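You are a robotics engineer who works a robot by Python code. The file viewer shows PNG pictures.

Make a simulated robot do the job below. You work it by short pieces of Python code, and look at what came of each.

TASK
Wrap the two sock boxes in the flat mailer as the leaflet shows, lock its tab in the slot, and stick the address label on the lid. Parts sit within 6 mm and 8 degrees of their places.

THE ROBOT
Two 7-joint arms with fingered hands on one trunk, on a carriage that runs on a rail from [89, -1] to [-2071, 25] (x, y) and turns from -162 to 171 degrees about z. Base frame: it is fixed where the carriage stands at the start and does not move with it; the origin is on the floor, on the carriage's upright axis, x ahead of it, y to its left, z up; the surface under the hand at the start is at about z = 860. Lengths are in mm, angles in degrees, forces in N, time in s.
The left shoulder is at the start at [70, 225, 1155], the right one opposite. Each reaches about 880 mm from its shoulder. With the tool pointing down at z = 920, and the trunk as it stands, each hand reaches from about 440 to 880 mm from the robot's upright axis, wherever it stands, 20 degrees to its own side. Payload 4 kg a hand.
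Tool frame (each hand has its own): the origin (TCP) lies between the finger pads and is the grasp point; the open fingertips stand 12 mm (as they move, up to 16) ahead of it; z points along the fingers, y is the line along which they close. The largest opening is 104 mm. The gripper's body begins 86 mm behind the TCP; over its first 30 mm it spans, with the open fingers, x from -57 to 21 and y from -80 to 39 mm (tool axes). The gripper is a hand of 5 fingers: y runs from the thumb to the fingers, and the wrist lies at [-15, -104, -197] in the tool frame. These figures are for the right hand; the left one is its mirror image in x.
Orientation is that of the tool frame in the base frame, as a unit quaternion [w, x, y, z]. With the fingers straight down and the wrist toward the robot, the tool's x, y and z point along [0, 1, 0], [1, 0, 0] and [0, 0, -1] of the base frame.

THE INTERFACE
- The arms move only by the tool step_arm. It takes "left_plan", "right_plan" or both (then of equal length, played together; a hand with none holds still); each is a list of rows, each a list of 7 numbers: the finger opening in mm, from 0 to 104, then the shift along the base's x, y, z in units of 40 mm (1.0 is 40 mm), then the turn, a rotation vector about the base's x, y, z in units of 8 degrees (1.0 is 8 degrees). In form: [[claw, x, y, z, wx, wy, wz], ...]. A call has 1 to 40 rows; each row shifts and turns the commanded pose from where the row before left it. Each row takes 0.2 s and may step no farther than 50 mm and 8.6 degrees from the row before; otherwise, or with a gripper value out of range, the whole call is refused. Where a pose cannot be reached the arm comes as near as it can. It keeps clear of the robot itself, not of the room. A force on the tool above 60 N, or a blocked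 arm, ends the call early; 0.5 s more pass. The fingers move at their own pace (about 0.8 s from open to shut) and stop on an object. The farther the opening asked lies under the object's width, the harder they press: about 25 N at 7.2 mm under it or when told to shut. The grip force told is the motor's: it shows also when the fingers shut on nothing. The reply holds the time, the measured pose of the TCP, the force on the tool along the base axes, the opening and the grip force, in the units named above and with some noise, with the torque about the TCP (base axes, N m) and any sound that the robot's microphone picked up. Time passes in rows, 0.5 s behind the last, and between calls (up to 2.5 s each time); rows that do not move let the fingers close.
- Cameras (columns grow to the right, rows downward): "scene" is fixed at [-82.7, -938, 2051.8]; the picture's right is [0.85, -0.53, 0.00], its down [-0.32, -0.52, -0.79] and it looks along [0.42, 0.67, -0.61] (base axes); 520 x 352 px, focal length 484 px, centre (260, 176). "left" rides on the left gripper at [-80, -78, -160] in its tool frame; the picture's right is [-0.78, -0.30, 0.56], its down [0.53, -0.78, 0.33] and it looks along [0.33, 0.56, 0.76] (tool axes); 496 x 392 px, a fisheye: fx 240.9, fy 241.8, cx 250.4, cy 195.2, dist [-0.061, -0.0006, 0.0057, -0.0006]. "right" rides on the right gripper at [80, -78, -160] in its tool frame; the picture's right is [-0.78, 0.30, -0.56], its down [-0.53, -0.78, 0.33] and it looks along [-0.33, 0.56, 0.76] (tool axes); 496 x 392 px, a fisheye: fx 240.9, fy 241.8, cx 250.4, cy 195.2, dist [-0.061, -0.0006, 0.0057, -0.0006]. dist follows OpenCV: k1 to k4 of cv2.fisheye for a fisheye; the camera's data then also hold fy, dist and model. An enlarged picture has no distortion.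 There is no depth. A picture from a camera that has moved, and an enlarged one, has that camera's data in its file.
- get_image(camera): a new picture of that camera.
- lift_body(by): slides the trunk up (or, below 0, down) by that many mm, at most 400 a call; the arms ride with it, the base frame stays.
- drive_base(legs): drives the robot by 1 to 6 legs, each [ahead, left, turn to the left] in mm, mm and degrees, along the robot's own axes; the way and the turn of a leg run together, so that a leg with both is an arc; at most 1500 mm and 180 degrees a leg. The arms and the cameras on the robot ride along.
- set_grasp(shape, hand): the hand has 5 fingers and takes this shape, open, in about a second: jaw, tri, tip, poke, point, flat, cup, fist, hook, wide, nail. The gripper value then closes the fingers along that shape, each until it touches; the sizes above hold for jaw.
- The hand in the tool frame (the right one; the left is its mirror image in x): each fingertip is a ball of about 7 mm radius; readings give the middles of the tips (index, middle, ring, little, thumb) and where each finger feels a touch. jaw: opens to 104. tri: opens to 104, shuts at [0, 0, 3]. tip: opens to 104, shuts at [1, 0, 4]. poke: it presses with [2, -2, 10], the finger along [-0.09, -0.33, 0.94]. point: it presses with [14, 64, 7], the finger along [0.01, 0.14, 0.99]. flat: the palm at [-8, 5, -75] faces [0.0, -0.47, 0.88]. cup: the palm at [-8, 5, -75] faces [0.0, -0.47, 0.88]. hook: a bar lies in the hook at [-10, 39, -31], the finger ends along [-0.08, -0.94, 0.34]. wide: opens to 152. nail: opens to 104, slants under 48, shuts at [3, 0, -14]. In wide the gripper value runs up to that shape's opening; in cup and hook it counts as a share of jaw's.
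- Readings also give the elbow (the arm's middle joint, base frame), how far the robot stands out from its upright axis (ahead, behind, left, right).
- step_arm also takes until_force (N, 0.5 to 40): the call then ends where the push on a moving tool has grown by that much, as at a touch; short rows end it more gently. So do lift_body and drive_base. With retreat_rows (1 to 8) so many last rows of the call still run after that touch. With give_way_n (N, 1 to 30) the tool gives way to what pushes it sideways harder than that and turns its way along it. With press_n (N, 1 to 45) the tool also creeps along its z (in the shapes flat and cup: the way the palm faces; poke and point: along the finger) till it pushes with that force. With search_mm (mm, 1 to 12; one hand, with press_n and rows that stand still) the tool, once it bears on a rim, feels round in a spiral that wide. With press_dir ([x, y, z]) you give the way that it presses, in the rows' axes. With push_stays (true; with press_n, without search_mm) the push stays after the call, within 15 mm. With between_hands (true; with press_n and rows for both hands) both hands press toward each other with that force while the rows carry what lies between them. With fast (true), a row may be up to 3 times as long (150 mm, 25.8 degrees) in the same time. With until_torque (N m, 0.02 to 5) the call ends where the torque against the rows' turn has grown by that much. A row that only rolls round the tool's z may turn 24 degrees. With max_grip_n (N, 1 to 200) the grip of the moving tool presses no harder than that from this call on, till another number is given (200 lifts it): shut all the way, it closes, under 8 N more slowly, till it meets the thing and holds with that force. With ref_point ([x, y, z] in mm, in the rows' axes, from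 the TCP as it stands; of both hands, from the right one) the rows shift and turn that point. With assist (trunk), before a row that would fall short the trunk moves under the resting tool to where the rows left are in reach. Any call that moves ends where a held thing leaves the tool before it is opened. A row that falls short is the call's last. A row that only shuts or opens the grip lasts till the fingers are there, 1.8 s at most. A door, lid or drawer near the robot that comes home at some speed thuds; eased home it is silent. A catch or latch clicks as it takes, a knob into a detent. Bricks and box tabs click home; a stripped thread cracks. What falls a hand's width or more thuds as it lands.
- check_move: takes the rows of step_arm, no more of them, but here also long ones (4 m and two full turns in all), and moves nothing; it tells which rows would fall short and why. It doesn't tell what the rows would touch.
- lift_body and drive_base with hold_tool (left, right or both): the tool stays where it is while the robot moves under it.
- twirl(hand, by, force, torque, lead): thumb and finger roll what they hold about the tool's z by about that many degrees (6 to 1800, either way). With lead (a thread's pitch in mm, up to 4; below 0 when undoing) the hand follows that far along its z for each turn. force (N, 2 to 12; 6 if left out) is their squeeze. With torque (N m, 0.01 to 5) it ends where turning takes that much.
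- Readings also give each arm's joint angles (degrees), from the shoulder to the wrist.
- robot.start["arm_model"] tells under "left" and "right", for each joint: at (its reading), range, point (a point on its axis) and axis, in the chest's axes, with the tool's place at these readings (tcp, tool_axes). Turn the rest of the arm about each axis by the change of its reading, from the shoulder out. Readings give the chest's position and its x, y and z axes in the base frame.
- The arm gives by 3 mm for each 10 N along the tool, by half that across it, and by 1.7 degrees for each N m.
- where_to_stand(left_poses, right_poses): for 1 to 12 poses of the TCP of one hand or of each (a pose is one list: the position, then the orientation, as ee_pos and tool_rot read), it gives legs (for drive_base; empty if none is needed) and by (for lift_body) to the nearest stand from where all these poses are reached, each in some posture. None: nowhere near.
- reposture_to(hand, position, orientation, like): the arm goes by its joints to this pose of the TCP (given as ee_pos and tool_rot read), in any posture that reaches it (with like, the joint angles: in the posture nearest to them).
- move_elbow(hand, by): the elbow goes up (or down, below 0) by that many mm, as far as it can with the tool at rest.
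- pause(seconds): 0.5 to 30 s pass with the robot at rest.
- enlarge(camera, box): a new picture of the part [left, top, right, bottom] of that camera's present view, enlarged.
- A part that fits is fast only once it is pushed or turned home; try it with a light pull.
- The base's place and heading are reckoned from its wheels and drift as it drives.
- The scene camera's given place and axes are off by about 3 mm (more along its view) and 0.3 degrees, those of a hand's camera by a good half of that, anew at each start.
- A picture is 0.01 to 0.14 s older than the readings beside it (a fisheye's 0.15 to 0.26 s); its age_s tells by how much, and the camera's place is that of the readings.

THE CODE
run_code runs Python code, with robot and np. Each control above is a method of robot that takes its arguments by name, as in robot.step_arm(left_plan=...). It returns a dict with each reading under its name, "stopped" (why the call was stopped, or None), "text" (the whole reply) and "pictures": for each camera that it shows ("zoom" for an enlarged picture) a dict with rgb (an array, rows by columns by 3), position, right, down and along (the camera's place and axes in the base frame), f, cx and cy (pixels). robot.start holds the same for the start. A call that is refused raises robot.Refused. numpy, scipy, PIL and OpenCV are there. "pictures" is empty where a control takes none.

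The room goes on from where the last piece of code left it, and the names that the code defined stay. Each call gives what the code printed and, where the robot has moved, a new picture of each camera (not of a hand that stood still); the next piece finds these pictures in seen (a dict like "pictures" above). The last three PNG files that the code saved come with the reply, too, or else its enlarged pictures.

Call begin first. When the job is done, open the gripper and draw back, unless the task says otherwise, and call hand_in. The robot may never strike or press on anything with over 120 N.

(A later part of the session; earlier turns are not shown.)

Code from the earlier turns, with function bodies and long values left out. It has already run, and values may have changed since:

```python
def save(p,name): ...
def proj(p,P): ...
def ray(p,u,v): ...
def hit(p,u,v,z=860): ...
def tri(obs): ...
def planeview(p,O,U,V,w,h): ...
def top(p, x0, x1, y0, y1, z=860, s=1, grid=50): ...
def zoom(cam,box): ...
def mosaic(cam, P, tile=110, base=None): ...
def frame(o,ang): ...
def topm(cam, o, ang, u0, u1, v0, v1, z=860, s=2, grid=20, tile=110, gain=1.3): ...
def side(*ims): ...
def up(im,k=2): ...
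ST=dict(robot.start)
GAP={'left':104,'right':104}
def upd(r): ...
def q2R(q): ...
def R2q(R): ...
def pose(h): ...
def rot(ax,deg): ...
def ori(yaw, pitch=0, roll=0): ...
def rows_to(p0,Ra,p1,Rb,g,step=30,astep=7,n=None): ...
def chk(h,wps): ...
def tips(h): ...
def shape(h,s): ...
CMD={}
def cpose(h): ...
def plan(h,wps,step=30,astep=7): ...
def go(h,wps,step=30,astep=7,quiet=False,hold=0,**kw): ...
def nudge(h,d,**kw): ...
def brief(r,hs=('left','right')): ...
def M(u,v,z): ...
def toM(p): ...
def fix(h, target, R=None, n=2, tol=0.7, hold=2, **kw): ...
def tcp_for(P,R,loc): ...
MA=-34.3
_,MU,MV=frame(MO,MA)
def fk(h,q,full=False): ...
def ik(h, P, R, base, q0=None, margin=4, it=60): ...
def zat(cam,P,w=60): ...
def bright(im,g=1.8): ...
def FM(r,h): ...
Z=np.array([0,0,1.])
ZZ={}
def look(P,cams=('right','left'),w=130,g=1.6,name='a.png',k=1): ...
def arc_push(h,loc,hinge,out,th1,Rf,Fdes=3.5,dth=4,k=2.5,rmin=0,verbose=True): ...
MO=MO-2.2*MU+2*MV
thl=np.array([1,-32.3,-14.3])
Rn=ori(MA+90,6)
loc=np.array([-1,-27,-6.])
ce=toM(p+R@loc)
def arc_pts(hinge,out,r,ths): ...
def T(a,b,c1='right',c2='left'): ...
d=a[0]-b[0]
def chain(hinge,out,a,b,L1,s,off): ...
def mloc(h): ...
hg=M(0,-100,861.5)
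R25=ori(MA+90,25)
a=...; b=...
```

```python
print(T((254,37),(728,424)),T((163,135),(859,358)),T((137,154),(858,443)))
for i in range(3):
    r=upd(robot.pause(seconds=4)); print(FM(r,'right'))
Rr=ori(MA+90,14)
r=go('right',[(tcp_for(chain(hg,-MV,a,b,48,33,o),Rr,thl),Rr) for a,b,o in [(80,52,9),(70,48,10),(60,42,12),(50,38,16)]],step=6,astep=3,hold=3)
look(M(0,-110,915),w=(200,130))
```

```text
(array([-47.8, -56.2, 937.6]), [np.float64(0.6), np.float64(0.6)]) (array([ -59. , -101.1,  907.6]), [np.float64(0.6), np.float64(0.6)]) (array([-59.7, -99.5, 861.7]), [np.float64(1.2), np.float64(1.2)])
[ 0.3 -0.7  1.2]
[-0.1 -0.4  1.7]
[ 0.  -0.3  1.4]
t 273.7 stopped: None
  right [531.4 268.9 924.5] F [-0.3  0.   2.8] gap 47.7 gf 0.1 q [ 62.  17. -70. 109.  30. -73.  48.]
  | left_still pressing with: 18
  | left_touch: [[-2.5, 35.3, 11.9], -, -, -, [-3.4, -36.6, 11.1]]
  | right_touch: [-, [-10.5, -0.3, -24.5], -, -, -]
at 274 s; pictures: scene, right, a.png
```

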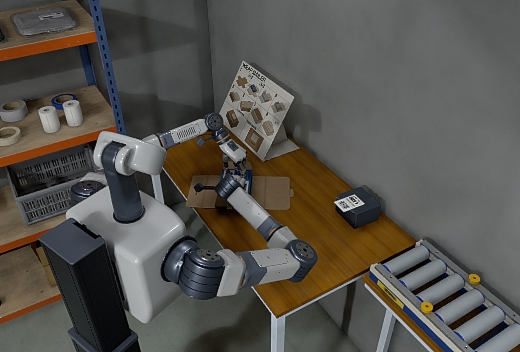

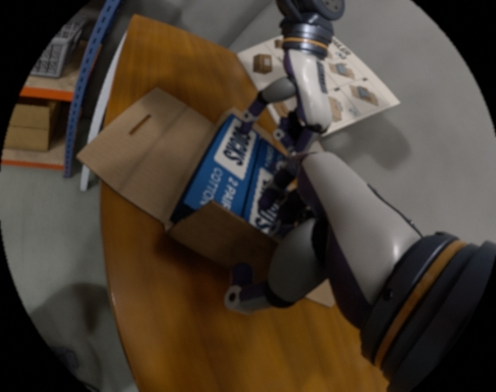

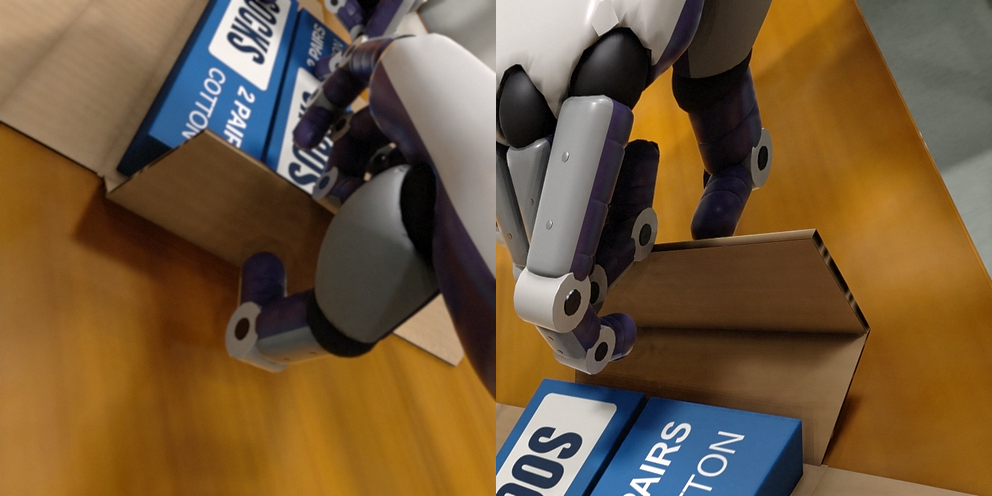

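```python
r=nudge('right',Z*30,step=8,quiet=True); r=nudge('right',-MV*30,step=10,hold=3)
look(M(0,-110,915),w=(200,130))
```

```text
t 276.8 stopped: None
  right [514.7 243.9 953.3] F [0.  0.  0.1] gap 47.7 gf 0.0 q [ 63.  20. -69. 116.  32. -78.  50.]
  | left_still pressing with: 18
  | left_touch: [[-3.1, 35.1, 11.1], -, -, -, [-3.9, -37.1, 11.6]]
at 277 s; pictures: scene, right, a.png
```

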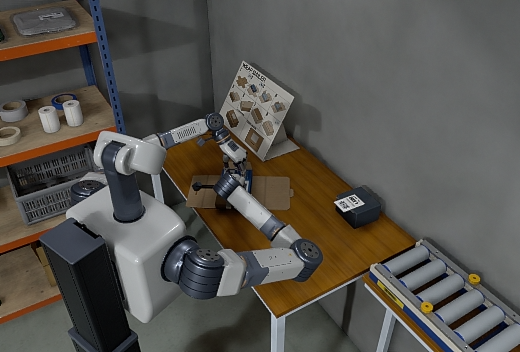

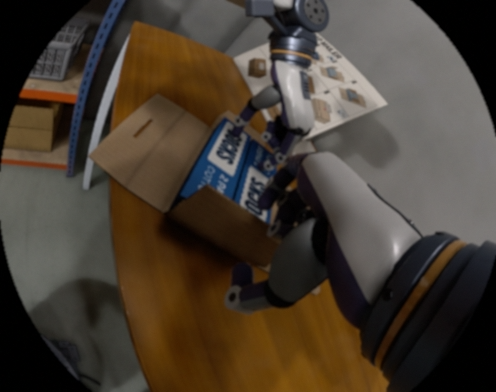

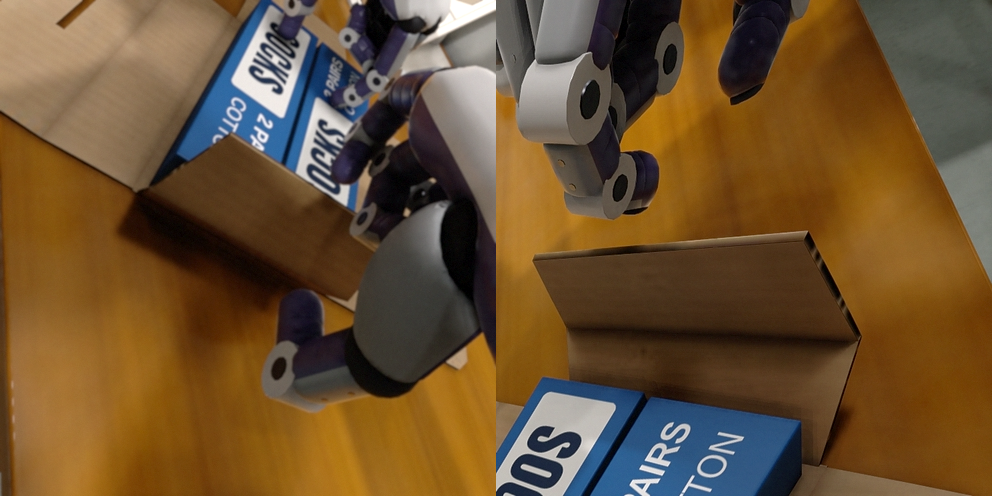

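```python
a=T((231,133),(807,232))[0]; b=T((146,189),(860,338))[0]; c=T((134,191),(823,464))[0]; print(a,b,c)
ang=lambda d: np.degrees(np.arctan2(d[2],-d[1]))
print(ang(b-c),ang(a-b))
```

```text
[ -47.2 -113.6  952.9] [ -59.7 -122.8  902.4] [-60.5 -98.7 861.2]
59.626163547666366 100.36907229265933
at 277 s; pictures: none, as the robot has not moved
```

```python
r=nudge('left',Z*30,step=8,quiet=True)
r=go('left',[(M(-125,55,940),ori(-55)),(M(-125,55,886),ori(-55))],step=15,quiet=True,hold=1)
r=nudge('left',-Z*18,step=3,until_force=3,quiet=True)
r=go('left',[(None,None)],hold=5,press_n=14,push_stays=True)
print(toM(tips('left')))
r=go('right',[(M(0,-210,965),ori(MA+90,25))],quiet=True)
r=shape('right','poke'); print(r['right_fingertips'],r['right_finger_gap'])
pk=np.array(r['right_fingertips'][0]); Rp=ori(MA+90,50)
chk('right',[(tcp_for(M(0,-160,893),Rp,pk),Rp),(tcp_for(M(0,-90,895),Rp,pk),Rp)])
```

```text
t 284.2 stopped: None
  left [524.8 474.4 874.4] F [-0.7  0.1 10.7] gap 49.2 gf 0.0 q [ 64.  53. -62.  77. 105. -72. -60.]
  | left_still pressing with: 14
  | left_touch: [[-2.6, 33.7, 12.2], -, -, -, [-3.9, -36.8, 12.4]]
[[ -92.    43.4  870.4]
 [-123.4   63.7  921.3]
 [-121.1   79.2  929.1]
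 [-117.8   90.5  935.9]
 [-152.8   66.   871.2]]
[[1.9, 4.5, 3.8], [-9.0, -2.6, -46.1], [-24.9, -7.1, -50.0], [-38.0, -9.5, -56.3], [10.8, -0.8, -36.8]] 0.0
every row is in reach
right fingertips at the last pose, as now bent (base frame): [[544.0, 287.0, 895.0], [529.0, 246.0, 922.0], [539.0, 232.0, 921.0], [546.0, 219.0, 924.0], [517.0, 264.0, 917.0]]
at 288 s; pictures: scene, right, left
```

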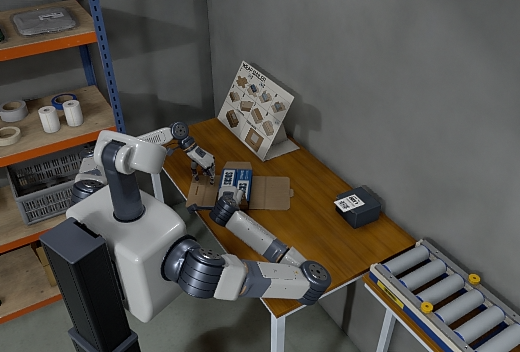

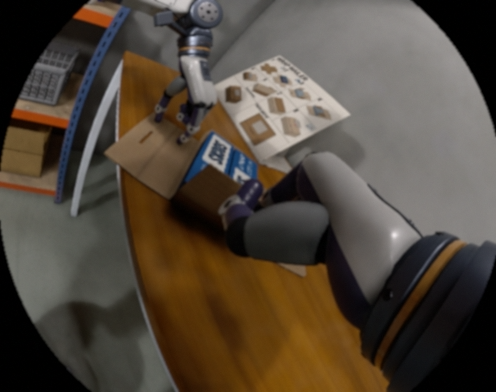

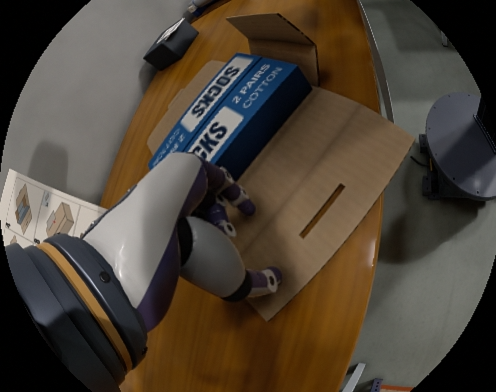

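```python
r=go('right',[(tcp_for(M(0,-200,925),Rp,pk),Rp),(tcp_for(M(0,-150,893),Rp,pk),Rp)],step=15,astep=6,hold=1)
print(np.array(r['right_elbow']))
for v in (-135,-125,-115,-108,-102,-97,-93):
    ST.pop('right_touch',None)
    r=go('right',[(tcp_for(M(0,v,893),Rp,pk),Rp)],step=4,quiet=True)
    print(v,toM(tips('right')[0]),FM(r,'right'),r.get('right_touch'),r['stopped'])
    if np.linalg.norm(FM(r,'right'))>9: break
look(M(-30,-90,900),cams=('left','scene'),w=(130,70))
```

```text
t 290.1 stopped: None
  right [511.2 231.  891.5] F [-0.6 -0.4 -0.7] gap 0.0 gf 0.0 q [ 34.  30. -72. 120. -34. -44.  73.]
  | left_still pressing with: 14
  | left_touch: [[-2.9, 35.5, 12.7], -, -, -, [-4.1, -36.8, 12.0]]
[ 430.7 -273.3  903. ]
-135 [   0.9 -138.7  889.2] [-0.2  0.6  0.5] None None
-125 [  -1.7 -127.5  889. ] [ 0.2 -0.6 -0.5] None None
-115 [   0.9 -121.   889.3] [ 0.6 -0.1  0. ] None None
-108 [   2.4 -120.2  886.1] [-0.4 -0.   0.3] None None
-102 [   5.9 -118.1  881.1] [-0.2 -0.6 -0.1] None stopped in row 3 (right hand): the arm was blocked (forearm on something outside); the commanded pose is now the measured one
-97 [  10.3 -115.5  875. ] [0.7 0.  0.1] None stopped in row 4 (right hand): the arm was blocked (forearm on something outside); the commanded pose is now the measured one
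-93 [  18.7 -111.6  874.9] [-0.1 -0.1 -0.1] [None, [-11.4, 33.7, -21.9], None, None, None] stopped in row 5 (right hand): the arm was blocked (forearm on something outside); the commanded pose is now the measured one
at 299 s; hardest press of base, trunk or arm so far: 66 N; pictures: scene, right, left, a.png
```

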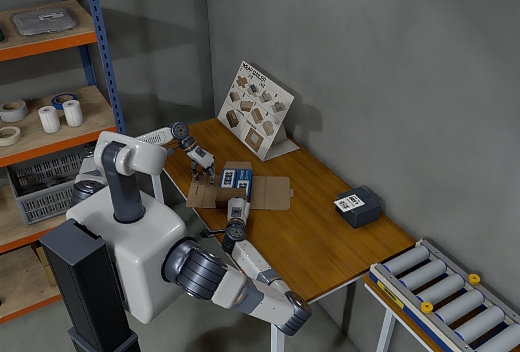

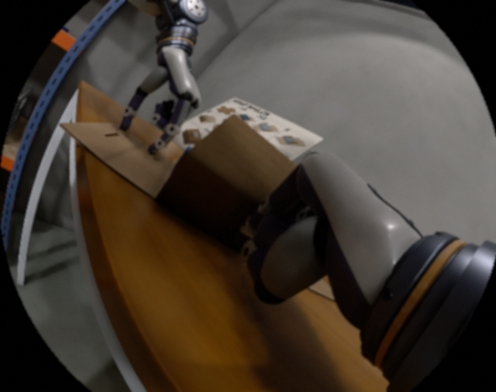

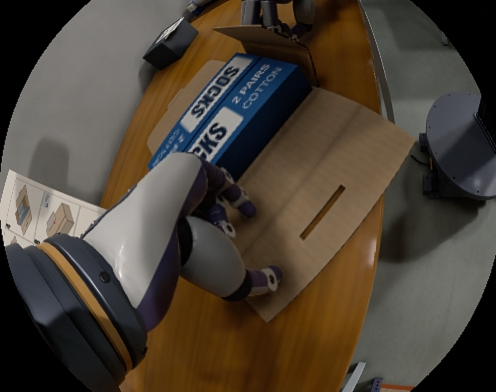

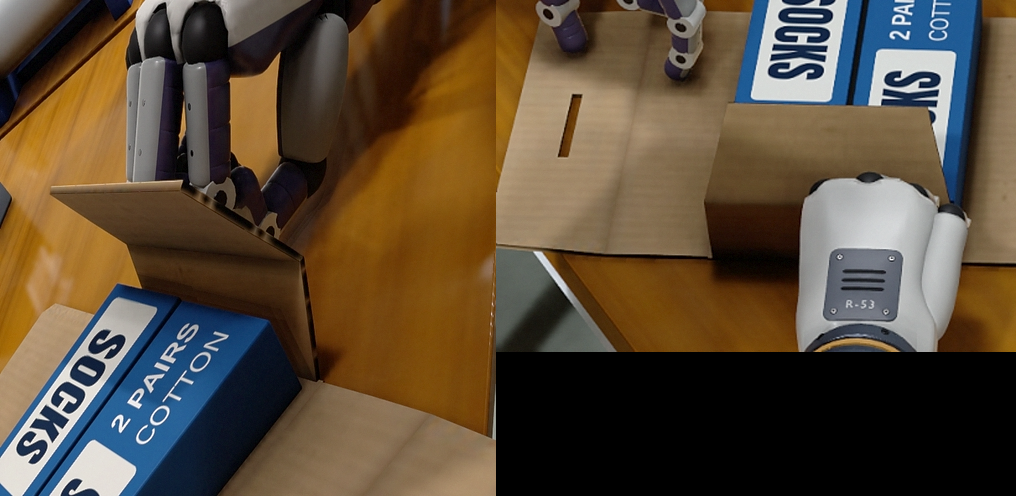

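```python
CMD.pop('right',None)
r=nudge('right',-MV*25+Z*12,step=8)
print(r['right_elbow'])
r=go('right',[(tcp_for(M(0,-175,925),Rp,pk),Rp)],step=10); print(r['right_elbow'])
r=upd(robot.move_elbow(hand='right',by=180)); CMD.pop('right',None); brief(r,('right',)); print(r['right_elbow'])
```

```text
t 300.5 stopped: None
  right [534.2 239.3 889.5] F [-0.1 -0.2  1. ] gap 0.0 gf 0.0 q [ 36.  29. -71. 116. -30. -43.  71.]
  | left_touch: [[-3.2, 32.8, 12.5], -, -, -, [-5.1, -34.9, 12.0]]
  | the right forearm leant on something, up to 36 N
  | hardest press of base, trunk or arm so far: 66 N
  | stops so far: 3
[439.1, -259.7, 908.1]
t 302.1 stopped: None
  right [494.7 214.4 925.1] F [1.3 1.2 0.6] gap 0.0 gf 0.0 q [ 34.  32. -72. 127. -30. -48.  69.]
  | left_touch: [[-3.2, 32.8, 11.9], -, -, -, [-5.8, -35.0, 12.6]]
  | hardest press of base, trunk or arm so far: 66 N
  | stops so far: 3
[434.9, -284.6, 914.0]
t 303.9 stopped: None
  right [494.1 214.7 923.4] F [ 0.1 -0.9 -0.4] gap 0.0 gf 0.0 q [  80.   28. -120.  127.  -33.  -71.  111.]
  | left_touch: [[-2.7, 32.4, 12.4], -, -, -, [-6.6, -35.0, 12.2]]
  | hardest press of base, trunk or arm so far: 66 N
  | stops so far: 3
[544.6, -220.6, 1095.7]
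at 304 s; hardest press of base, trunk or arm so far: 66 N; pictures: scene, right
```

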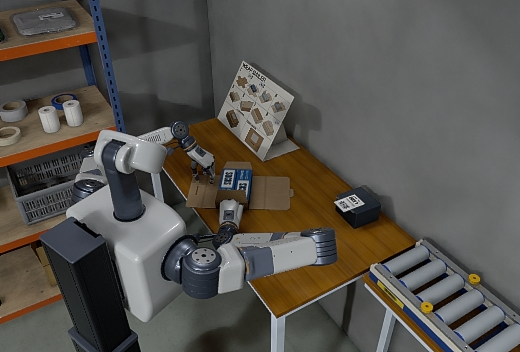

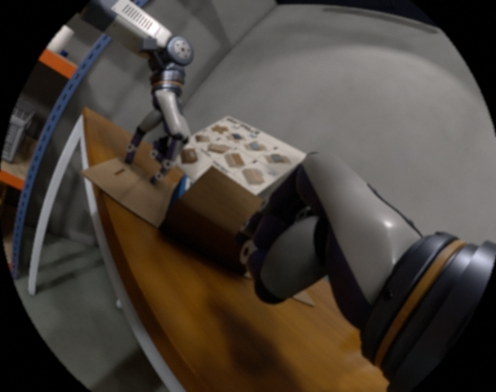

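```python
class Halt(Exception): pass
def go(h,wps,step=30,astep=7,quiet=False,hold=0,**kw):
    rows,g=plan(h,wps,step,astep); end=plan.end; rows+=[[float(g),0,0,0,0,0,0]]*hold
    for i in range(0,len(rows),40):
        ST.pop(h+'_touch',None)
        r=upd(robot.step_arm(**{h+'_plan':rows[i:i+40]},**kw))
        if r['stopped']: break
    GAP[h]=g
    if r['stopped'] or 'press_n' in kw or 'give_way_n' in kw: CMD.pop(h,None)
    else: CMD[h]=end
    bad=(r['stopped'] and 'as much as was asked' not in r['stopped']) or 'leant' in r['text'] or 'short' in r['text']
    if not quiet or bad: brief(r,(h,))
    if bad: CMD.pop(h,None); raise Halt(str(r['stopped']))
    if r[h+'_elbow'][2]<965 and r[h+'_elbow'][0]>330: raise Halt('elbow low %s'%r[h+'_elbow'])
    return r
def brief(r,hs=('left','right')):
    print('t',r['time_s'],'stopped:',r['stopped'])
    for h in hs:
        print(' ',h,'M',toM(np.array(r[h+'_ee_pos'])),'F(uvz)',FM(r,h),'gap',r[h+'_finger_gap'],'gf',r[h+'_finger_force'],'q',np.array(r[h+'_joint angles']).round(),'elb',np.array(r[h+'_elbow']).round())
    for l in r['text'].split('\n'):
        k=l.split(':')[0]
        if k not in robot.start and not l.startswith('at ') and not any(s in l for s in('mean force','joints allow','so far','stopped in row','still pressing')): print('  |',l)
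r=go('left',[(None,None)],hold=6,press_n=14,push_stays=True)
Rp=ori(MA+90,44)
r=go('right',[(tcp_for(M(0,-150,893),Rp,pk),Rp)],step=10,astep=4,hold=1)
for v in (-135,-125,-115,-108,-102,-97,-93):
    r=go('right',[(tcp_for(M(0,v,893),Rp,pk),Rp)],step=4,quiet=True)
    print(v,toM(tips('right')[0]),FM(r,'right'),r.get('right_touch'),r['right_elbow'][2])
    if np.linalg.norm(FM(r,'right'))>9: break
look(M(-30,-90,900),cams=('left','scene'),w=(130,70))
```

```text
t 305.6 stopped: None
  left M [-123.4   59.   873.6] F(uvz) [-0.6 -1.4 12.8] gap 47.1 gf 0.3 q [ 64.  52. -62.  76. 104. -72. -60.] elb [ 158.  546. 1067.]
  | left_touch: [[-2.9, 33.7, 11.2], -, -, -, [-6.1, -34.4, 11.7]]
t 306.7 stopped: None
  right M [   2.9 -155.7  894.6] F(uvz) [-0.1 -0.3 -0.9] gap 0.0 gf 0.0 q [  81.   26. -119.  122.  -26.  -66.  111.] elb [ 546. -205. 1094.]
  | left_touch: [[-3.7, 32.9, 11.7], -, -, -, [-5.9, -35.0, 12.4]]
-135 [   1.4 -140.6  890.6] [-0.   0.2  0.2] None 1096.6
-125 [   2.1 -131.9  890.8] [-0.   0.2 -0.1] None 1095.3
-115 [   0.9 -121.4  890.7] [0.  0.1 0.7] None 1095.7
-108 [   0.7 -114.2  891.9] [-0.1 -1.3 -0.4] [[6.1, 6.9, 4.0], None, None, None, None] 1095.5
-102 [   1.5 -107.6  892.7] [ 0.3 -1.7  0.2] [[5.7, 3.0, 11.3], None, None, None, None] 1100.9
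-97 [  -0.  -105.6  892.1] [ 0.1 -2.7  1.2] [[5.1, 1.8, 9.1], None, None, None, None] 1100.8
-93 [  -0.7 -102.9  891.4] [ 0.6 -4.9  1.4] [[5.9, -1.2, 9.9], None, None, None, None] 1100.5
at 313 s; hardest press of base, trunk or arm so far: 66 N; pictures: scene, right, a.png
```

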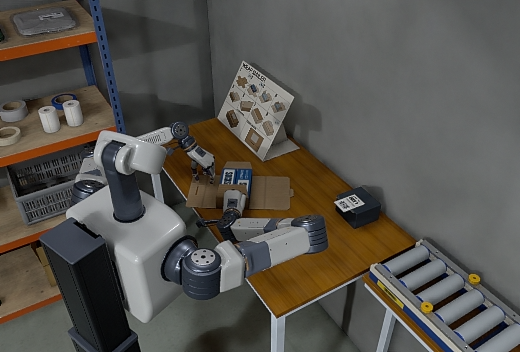

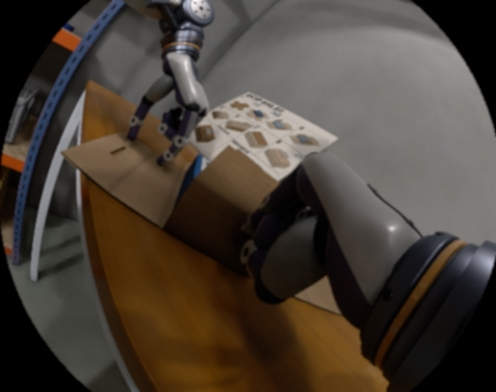

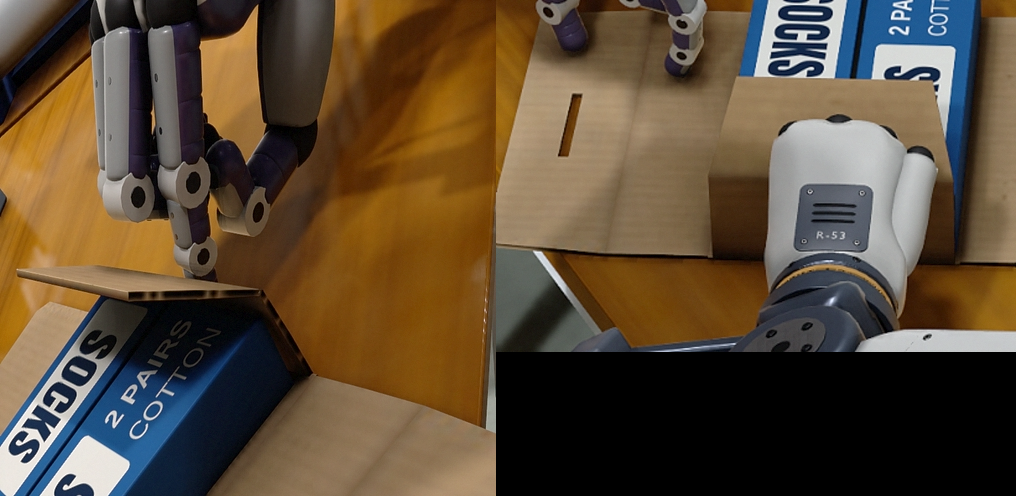

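```python
def hitP(p,a,b,n,val):
    d=ray(p,a,b); c=p['position']; o=MO if n is not Z else np.zeros(3)
    return toM(c+d*(val-(c-o)@n)/(d@n))
print(hitP(ZZ['left'],262,291,MU,-60.5),hitP(ZZ['left'],312,376,MU,-60.5),hitP(ZZ['left'],124,296,MU,-48.5))
for i in range(5):
    r=nudge('right',MV*2.5+Z*0.3,step=2.5,quiet=True,hold=1)
    t=toM(tips('right')[0]); print(t,FM(r,'right'),r.get('right_touch'),r['right_elbow'][2])
    if np.linalg.norm(FM(r,'right'))>10 or t[1]>-94.5: break
look(M(-30,-90,900),cams=('left','scene'),w=(130,70))
```

```text
[-60.5 -92.1 910. ] [-60.5 -96.6 861.6] [-48.5 -54.5 945. ]
[ -1.7 -99.  891.6] [ 0.3 -3.7  0.2] [[5.1, 0.2, 9.8], None, None, None, None] 1100.9
[ -1.9 -96.6 891.3] [ 1.6 -5.3 -0.4] [[5.2, 0.6, 10.0], None, None, None, None] 1101.2
[  1.  -93.6 892. ] [ 2.1 -5.7  0.5] [[5.7, 2.8, 11.4], None, None, None, None] 1098.6
at 316 s; hardest press of base, trunk or arm so far: 66 N; pictures: scene, right, a.png
```

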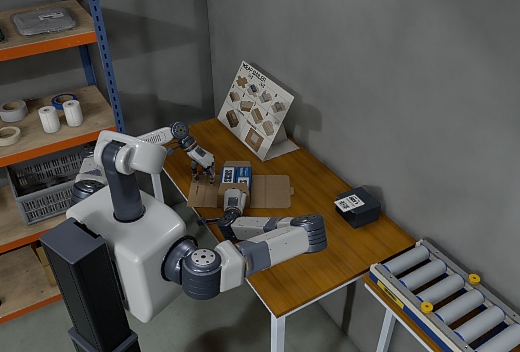

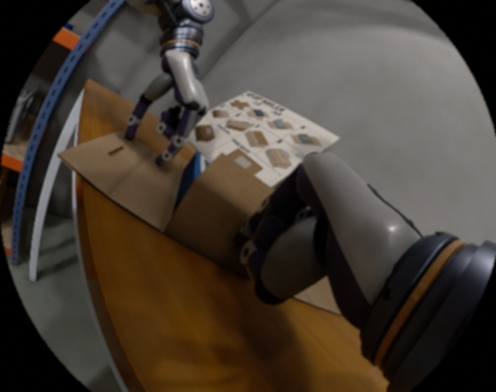

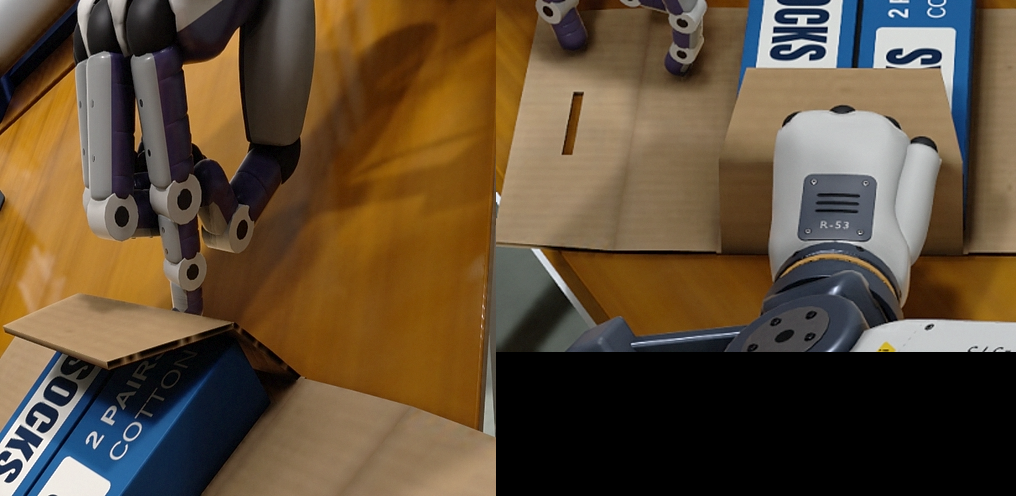

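```python
c=hit(ZZ['left'],301,378,861.7); cm=toM(c); print(cm)
b=hitP(ZZ['left'],234,323,MU,cm[0]); a=hitP(ZZ['left'],107,364,MU,cm[0]+12); print(b,a,ang(b-cm),ang(a-b))
save(topm('left',MO[:2],MA,-190,130,-130,130,z=863,s=2.4,grid=20),'a.png')
```

```text
[-57.7 -94.1 861.7]
[-57.7 -79.1 908.2] [-45.7 -36.5 933.1] 107.88495457699705 149.64714314788958
at 316 s; hardest press of base, trunk or arm so far: 66 N; pictures: a.png
```

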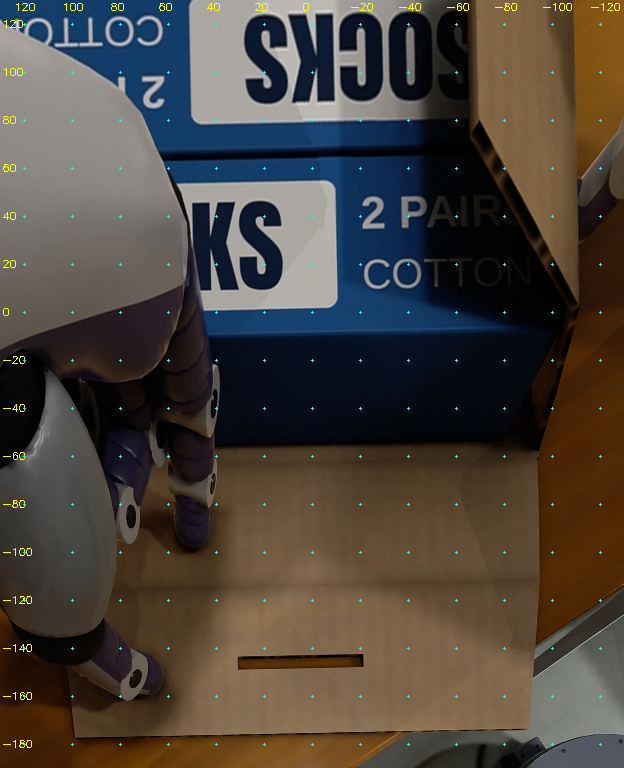

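```python
r=go('left',[(None,None)],hold=4,press_n=20,push_stays=True,quiet=True)
r=nudge('right',MV*7.5,step=2.5,hold=1)
print(toM(tips('right')[0]))
z1=zat('left',M(-30,-90,900),130)
r=nudge('right',-MV*30,step=5,quiet=True)
r=go('right',[(M(0,-190,950),ori(MA+90,25))],step=15,hold=2)
look(M(-30,-90,900),cams=('left','right'),w=(130,150)); save(bright(z1),'b.png')
```

```text
t 318.3 stopped: None
  right M [  2.9 -87.7 897.1] F(uvz) [ 2.  -6.5  1.7] gap 0.0 gf 0.0 q [  82.   19. -116.  108.  -22.  -58.  113.] elb [ 551. -164. 1099.]
  | left_touch: [[-2.3, 31.4, 10.9], -, -, -, [-4.8, -37.8, 11.9]]
  | right_touch: [[5.3, 2.3, 10.2], -, -, -, -]
[  0.2 -85.8 893.7]
t 322.6 stopped: None
  right M [   0.  -190.6  951.8] F(uvz) [ 0.5 -0.6 -0.3] gap 0.0 gf 0.1 q [ 100.   26. -115.  131.   14.  -61.  101.] elb [ 547. -204. 1204.]
  | left_touch: [[-3.0, 32.0, 10.8], -, -, -, [-6.0, -36.5, 11.9]]
at 323 s; hardest press of base, trunk or arm so far: 66 N; pictures: scene, right, a.png, b.png
```

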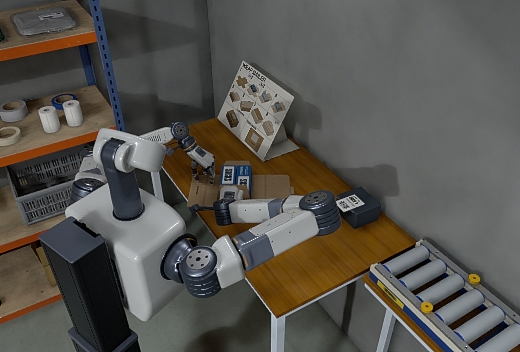

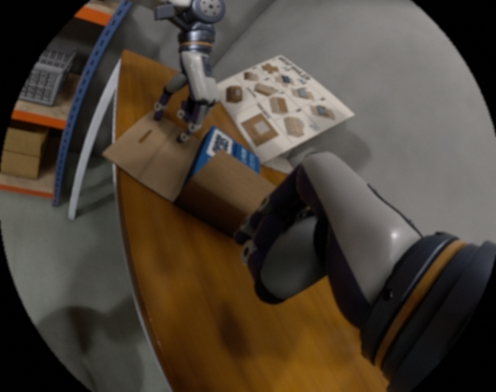

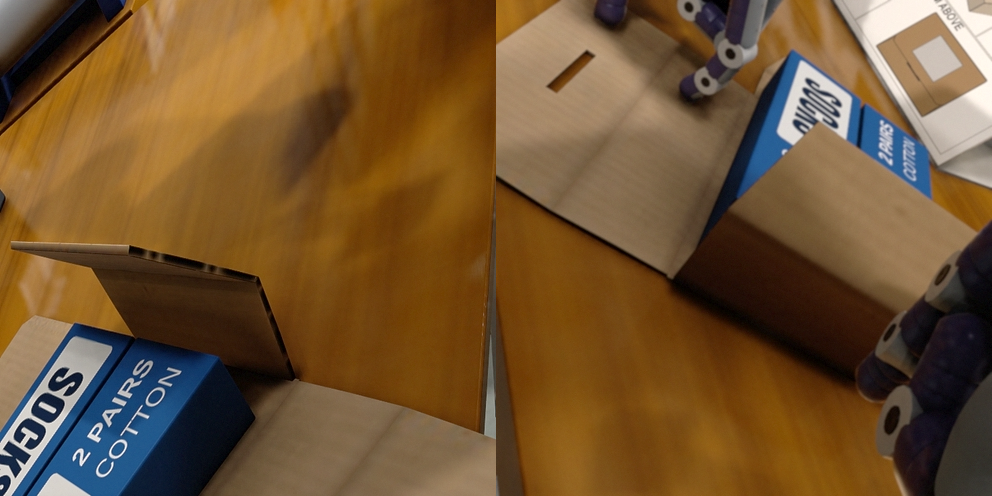

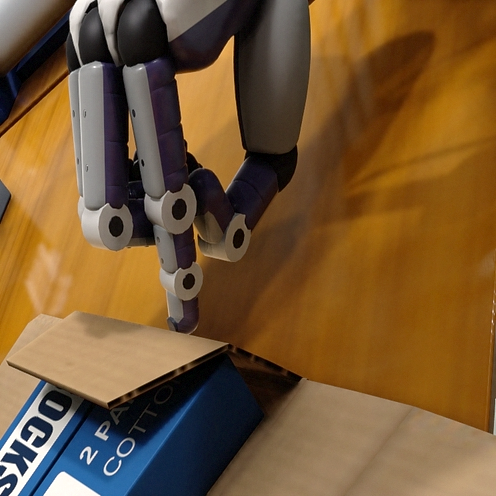

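```python
cm=toM(hit(ZZ['left'],293,379,861.7)); b=hitP(ZZ['left'],258,277,MU,cm[0]); a=hitP(ZZ['left'],129,248,MU,cm[0]+12); print(cm,b,a,ang(b-cm),ang(a-b))
print(toM(hit(ZZ['left'],256,418,863)),toM(hit(ZZ['left'],219,357,902)))
r=nudge('left',Z*40,step=10,quiet=True)
r=go('left',[(M(-70,90,1000),ori(-20))],hold=3)
save(topm('left',MO[:2],MA,-190,240,-130,220,z=863,s=2.4,grid=20),'a.png')
save(topm('left',MO[:2],MA,-80,80,-120,140,z=902,s=3.5,grid=10),'b.png')
```

```text
[-53.3 -93.3 861.7] [-53.3 -98.1 909.6] [-41.3 -68.3 949.6] 84.35384087729096 126.6283375770586
[-51.3 -70.8 863. ] [-53.7 -69.7 902. ]
t 325.4 stopped: None
  left M [-70.3  91.6 998. ] F(uvz) [0.1 0.5 0.1] gap 49.4 gf 0.1 q [ 78.  50. -64.  82.  87. -68. -12.] elb [ 183.  549. 1119.]
at 325 s; hardest press of base, trunk or arm so far: 66 N; pictures: scene, left, a.png, b.png
```

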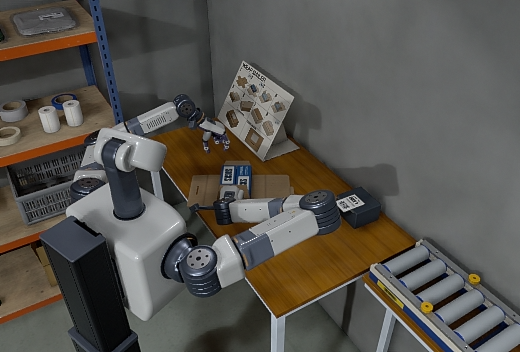

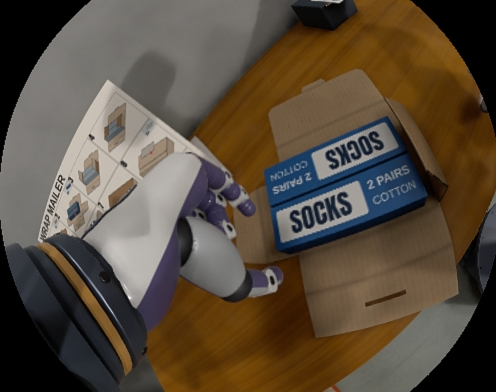

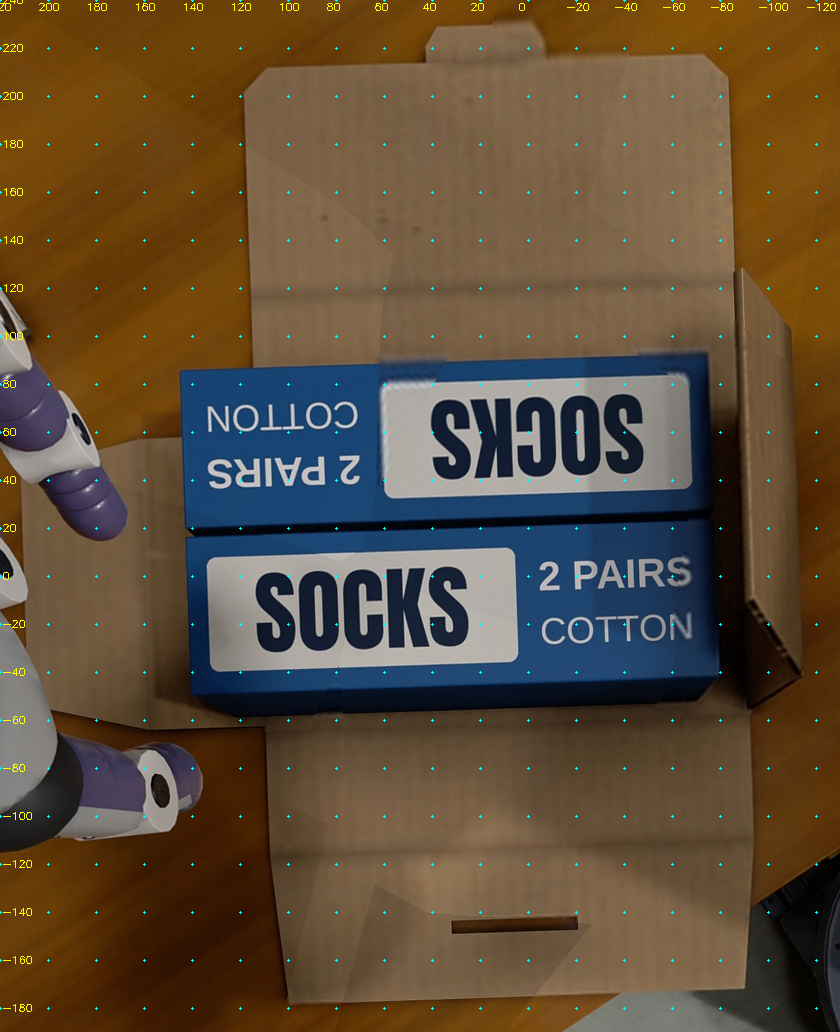

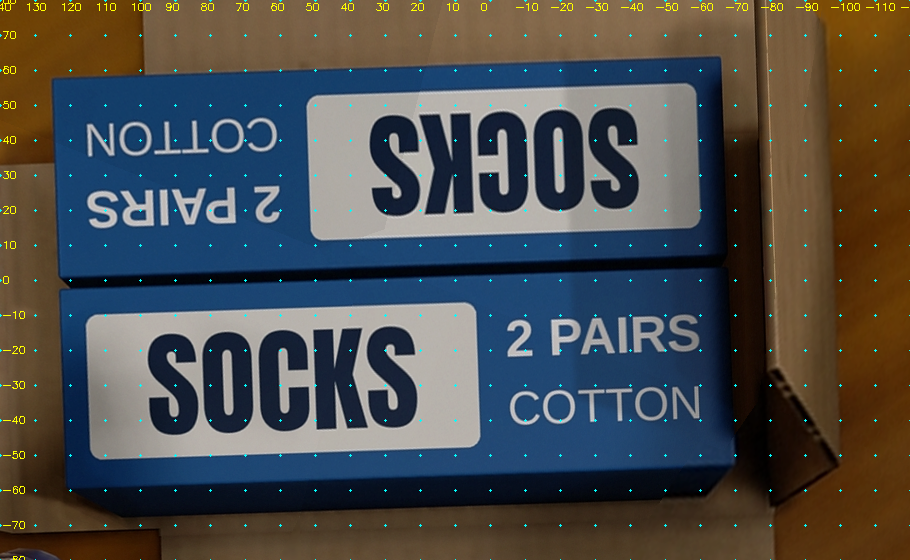

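```python
def shiftM(du,dv,da=0):
    global MO,MA,MU,MV
    MO=MO+du*MU+dv*MV; MA+=da; _,MU,MV=frame(MO,MA)
shiftM(2.5,10,1.7)
r=go('right',[(M(60,-190,990),ori(65,12))],quiet=True)
shape('right','tip')
r=go('right',[(M(135,-50,960),ori(70,0),50),(M(135,-50,886),ori(70,0),50)],step=20,hold=1)
r=nudge('right',-Z*18,step=3,until_force=3,quiet=True)
r=go('right',[(None,None)],hold=5,press_n=12,push_stays=True)
print(toM(tips('right')))
r=go('left',[(M(0,140,960),ori(MA),46),(M(0,135,886),ori(MA),46)],step=20,hold=2)
print(toM(tips('left')))
r=go('left',[(M(0,106,886),ori(MA),46)],step=3,until_force=5)
print(toM(tips('left')))
save(topm('left',MO[:2],MA,-80,80,-120,140,z=902,s=3.5,grid=10),'b.png')
```

```text
t 331.3 stopped: None
  right M [137.1 -48.2 888.2] F(uvz) [ 0.4  0.1 -0.1] gap 48.5 gf 0.1 q [  96.   13. -115.   67.  106.  -34.   -0.] elb [ 551. -127. 1186.]
t 335.0 stopped: None
  right M [135.  -49.6 875.4] F(uvz) [ 0.3 -0.9 10.4] gap 50.0 gf 0.1 q [  94.   13. -115.   66.  104.  -33.   -0.] elb [ 551. -127. 1178.]
  | right_touch: [[3.0, 33.6, 12.3], -, -, -, [3.6, -37.4, 12.0]]
[[128.8 -18.4 871.7]
 [145.  -51.5 921.8]
 [160.  -51.3 930.1]
 [172.2 -50.2 937.3]
 [142.7 -81.4 872.3]]
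t 338.3 stopped: None
  left M [ -1.2 135.6 885.3] F(uvz) [-0.2  0.1 -0.1] gap 45.8 gf 0.1 q [ 73.  29. -63.  43.  94. -64. -48.] elb [ 284.  474. 1082.]
  | right_touch: [[3.1, 33.6, 11.9], -, -, -, [4.2, -35.2, 11.8]]
[[ 29.2 136.1 881.6]
 [ -6.  143.9 932.6]
 [ -8.4 160.3 939.2]
 [ -9.9 171.7 947.2]
 [-32.7 134.9 882.1]]
t 340.9 stopped: None
  left M [ -1.3 107.2 884.6] F(uvz) [-0.2  1.2  0.3] gap 43.4 gf 0.1 q [ 70.  34. -64.  55.  92. -62. -40.] elb [ 260.  494. 1077.]
  | left_touch: [[-7.0, 36.5, -18.0], -, -, -, [-8.7, -38.1, -17.1]]
  | right_touch: [[2.8, 31.4, 11.8], -, -, -, [4.6, -36.0, 11.8]]
[[ 28.1 106.8 880.3]
 [ -6.2 115.5 931.8]
 [ -8.6 131.9 938.5]
 [-10.2 143.3 946.5]
 [-32.8 106.4 881.4]]
at 341 s; hardest press of base, trunk or arm so far: 66 N; pictures: scene, right, left, b.png
```

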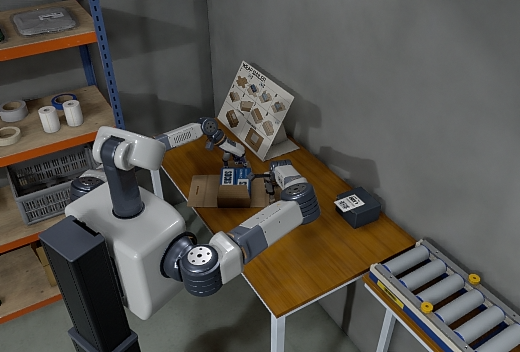

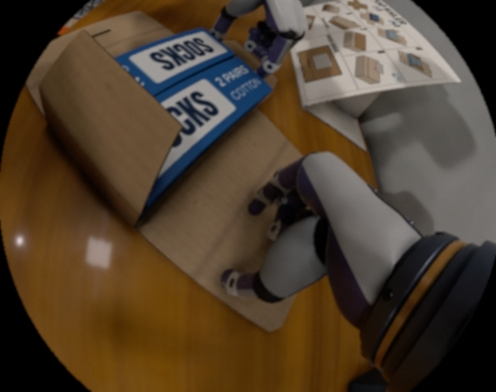

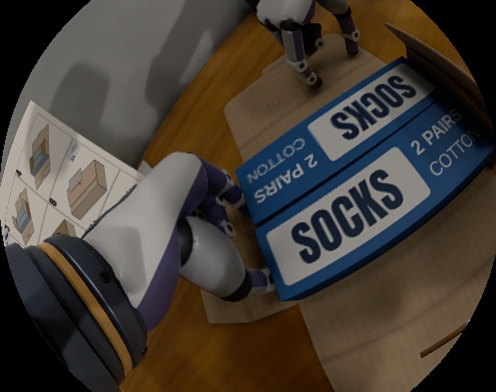

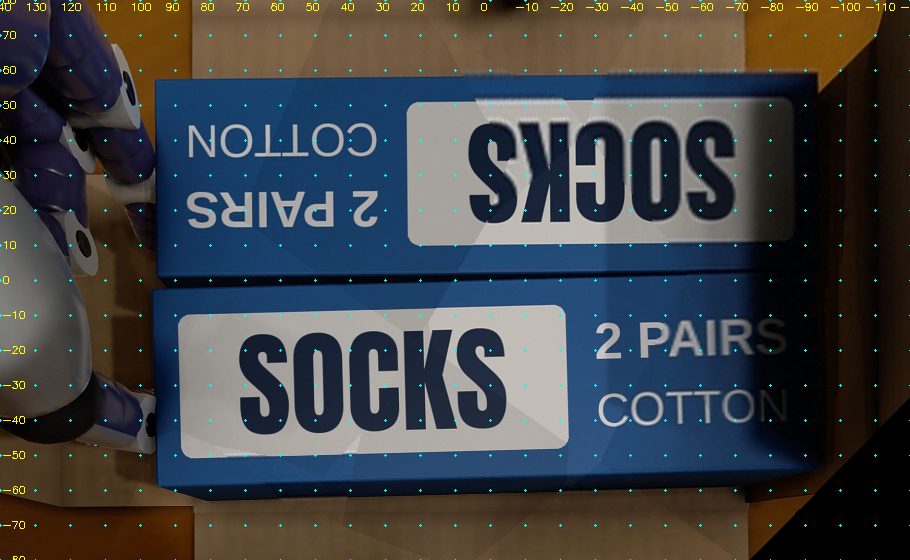

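```python
r=nudge('left',-MV*2,step=2,until_force=4,quiet=True)
r=nudge('left',MV*15,step=8,quiet=True)
r=go('left',[(M(0,150,950),ori(MA)),(M(-20,190,985),ori(MA+45,-5))],step=20,quiet=True)
shape('left','nail')
r=nudge('right',Z*30,step=10,quiet=True)
r=go('right',[(M(110,-30,960),ori(85,0)),(M(0,-15,945),ori(100,0)),(M(0,-15,922),ori(100,0))],step=20,hold=1)
r=nudge('right',-Z*15,step=3,until_force=3,quiet=True)
r=go('right',[(None,None)],hold=7,press_n=18,push_stays=True)
print(toM(tips('right')))
Rf=ori(MA+90,-10)
chk('left',[(M(0,190,900),Rf,36),(M(0,190,858),Rf,36),(M(0,150,905),Rf,36)])
```

```text
t 341.7 stopped: stopped in row 2 (right hand): the held thing left the tool; the commanded pose is now the measured one
  left M [ -1.2 106.6 884.8] F(uvz) [-0.2  0.2  0.4] gap 46.3 gf 0.0 q [ 70.  34. -64.  55.  92. -62. -40.] elb [ 260.  494. 1077.]
  | right_touch: [[3.1, 38.9, 11.6], -, -, -, [3.7, -35.3, 12.0]]
Traceback (most recent call last):
  File "code62", line 2, in <module>
    r=nudge('left',-MV*2,step=2,until_force=4,quiet=True)
  File "code18", line 26, in nudge
    p,R=cpose(h); return go(h,[(p+np.array(d,float),R)],**kw)
                         ~~^^^^^^^^^^^^^^^^^^^^^^^^^^^^^^^^^^
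  File "code56", line 14, in go
    if bad: CMD.pop(h,None); raise Halt(str(r['stopped']))
                             ^^^^^^^^^^^^^^^^^^^^^^^^^^^^^
Halt: stopped in row 2 (right hand): the held thing left the tool; the commanded pose is now the measured one
at 342 s; hardest press of base, trunk or arm so far: 66 N; pictures: scene, right
```

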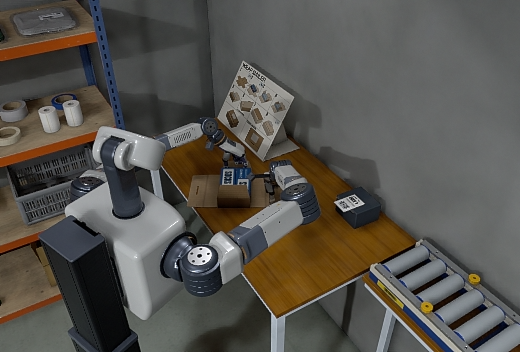

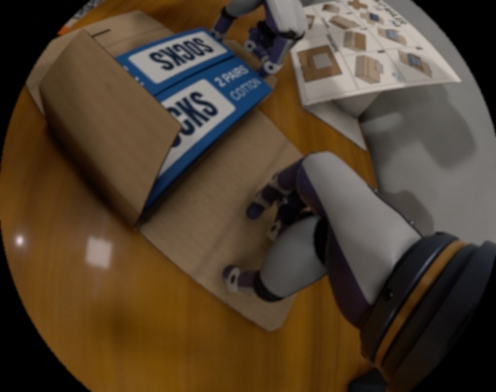

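```python
CMD.clear(); print(ST['right_finger_gap'],ST['right_fingertips'],ST['right_wrist_force'])
r=nudge('left',-MV*2,step=2,until_force=4)
r=nudge('left',MV*15,step=8,quiet=True)
r=go('left',[(M(0,150,950),ori(MA)),(M(-20,190,985),ori(MA+45,-5))],step=20,quiet=True)
shape('left','nail')
r=nudge('right',Z*30,step=10,quiet=True)
r=go('right',[(M(110,-30,960),ori(85,0)),(M(0,-15,945),ori(100,0)),(M(0,-15,922),ori(100,0))],step=20,hold=1)
r=nudge('right',-Z*15,step=3,until_force=3,quiet=True)
r=go('right',[(None,None)],hold=7,press_n=18,push_stays=True)
print(toM(tips('right')))
Rf=ori(MA+90,-10)
chk('left',[(M(0,190,900),Rf,36),(M(0,190,858),Rf,36),(M(0,150,905),Rf,36)])
```

```text
52.0 [[-0.5, 35.0, 4.3], [-9.0, -3.6, -47.3], [-25.4, -8.4, -57.0], [-36.2, -7.6, -61.5], [0.4, -32.8, 3.4]] [-0.5, 1.8, 12.0]
t 342.6 stopped: None
  left M [ -2.8 105.  882.9] F(uvz) [ 0.5  0.9 -0.1] gap 46.5 gf 0.1 q [ 70.  34. -64.  56.  91. -62. -40.] elb [ 259.  494. 1072.]
  | left_touch: [[-8.6, 39.0, -17.5], -, -, -, [-7.7, -37.8, -17.5]]
  | right_touch: [[2.8, 38.0, 13.2], -, -, -, [3.9, -36.7, 12.0]]
t 351.7 stopped: None
  right M [ -0.8 -15.5 921.4] F(uvz) [-0.2 -0.2  0. ] gap 50.0 gf 0.1 q [ 90.  -1. -99.  54. 115. -50. -33.] elb [ 523.  -49. 1156.]
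t 355.8 stopped: None
  right M [ -0.9 -15.3 910.8] F(uvz) [ 0.7  0.  15.4] gap 50.5 gf 0.1 q [ 89.  -1. -99.  53. 114. -49. -34.] elb [ 520.  -44. 1151.]
  | right_touch: [[3.3, 35.0, 11.9], -, -, -, [3.9, -36.3, 12.3]]
[[-22.1   8.4 907.3]
 [  8.1 -12.3 958.1]
 [ 22.6  -4.8 965.8]
 [ 31.1   2.4 973.3]
 [ 20.8 -40.2 907.7]]
every row is in reach
left fingertips at the last pose, as now bent (base frame): [[715.0, 542.0, 893.0], [678.0, 503.0, 952.0], [664.0, 510.0, 960.0], [654.0, 516.0, 967.0], [652.0, 444.0, 913.0]]
at 356 s; hardest press of base, trunk or arm so far: 66 N; pictures: scene, right, left
```

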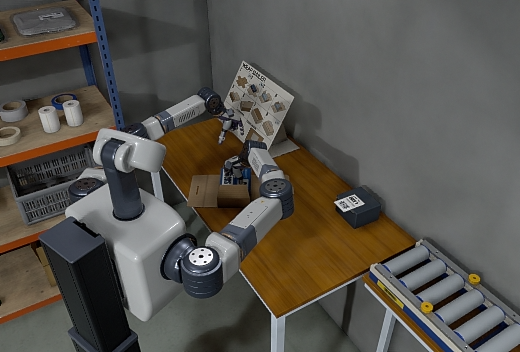

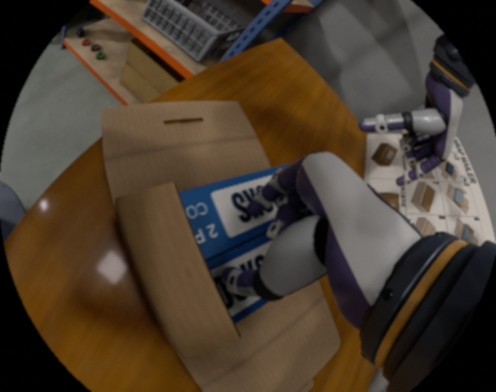

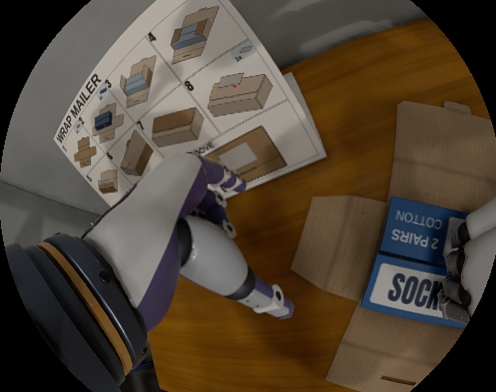

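```python
save(topm('left',MO[:2],MA,-100,130,60,240,z=863,s=3,grid=10),'b.png')
r=go('left',[(M(0,190,910),Rf,36)],step=15,hold=3)
ixl=mloc('left')[0]; print(mloc('left'))
r=go('left',[(tcp_for(M(0,214,880),Rf,ixl),Rf)],step=10,hold=1,quiet=True)
r=nudge('left',-Z*16,step=1.5,until_force=1.5)
r=go('left',[(None,None)],hold=3,press_n=2,press_dir=[0,0,-1])
print(toM(tips('left')))
look(M(0,200,865),cams=('left','right'),w=(110,70))
```

```text
t 364.5 stopped: None
  left M [ -1.  191.3 909.8] F(uvz) [ 0.1 -0.2  0. ] gap 36.2 gf 0.1 q [ 83.  17. -76.  31.  54. -73.  54.] elb [ 342.  425. 1120.]
  | right_touch: [[2.3, 34.2, 11.5], -, -, -, [3.5, -36.8, 11.5]]
[[ -1.9  25.7 -14.3]
 [  8.3  -4.4 -47.3]
 [ 24.7  -6.6 -54. ]
 [ 36.7  -7.7 -61.8]
 [ -1.2 -25.9 -15.1]]
t 368.6 stopped: stopped in row 11 (left hand): the force on the tool changed by as much as was asked; the commanded pose now lies on the row's line, as far along as the tool got
  left M [ -2.9 187.2 857.9] F(uvz) [-0.4 -0.1  2.2] gap 35.4 gf 0.0 q [ 78.  16. -76.  30.  53. -69.  55.] elb [ 337.  416. 1096.]
  | left_touch: [[-3.3, 28.9, -6.0], -, -, -, -]
  | right_touch: [[2.8, 34.9, 11.3], -, -, -, [4.5, -36.7, 12.9]]
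t 369.5 stopped: None
  left M [ -2.1 187.  858. ] F(uvz) [ 0.2 -0.5  1.7] gap 36.0 gf 0.1 q [ 78.  16. -76.  30.  52. -69.  56.] elb [ 338.  417. 1097.]
  | left_touch: [[-4.6, 30.0, -7.7], -, -, -, -]
  | right_touch: [[3.0, 34.9, 12.1], -, -, -, [4.4, -37.1, 10.8]]
[[ -0.2 214.7 867.9]
 [-10.5 190.4 905.4]
 [-26.9 189.3 912.3]
 [-38.9 189.5 920.2]
 [ -0.3 163.9 877.4]]
at 370 s; hardest press of base, trunk or arm so far: 66 N; pictures: scene, left, b.png, a.png
```

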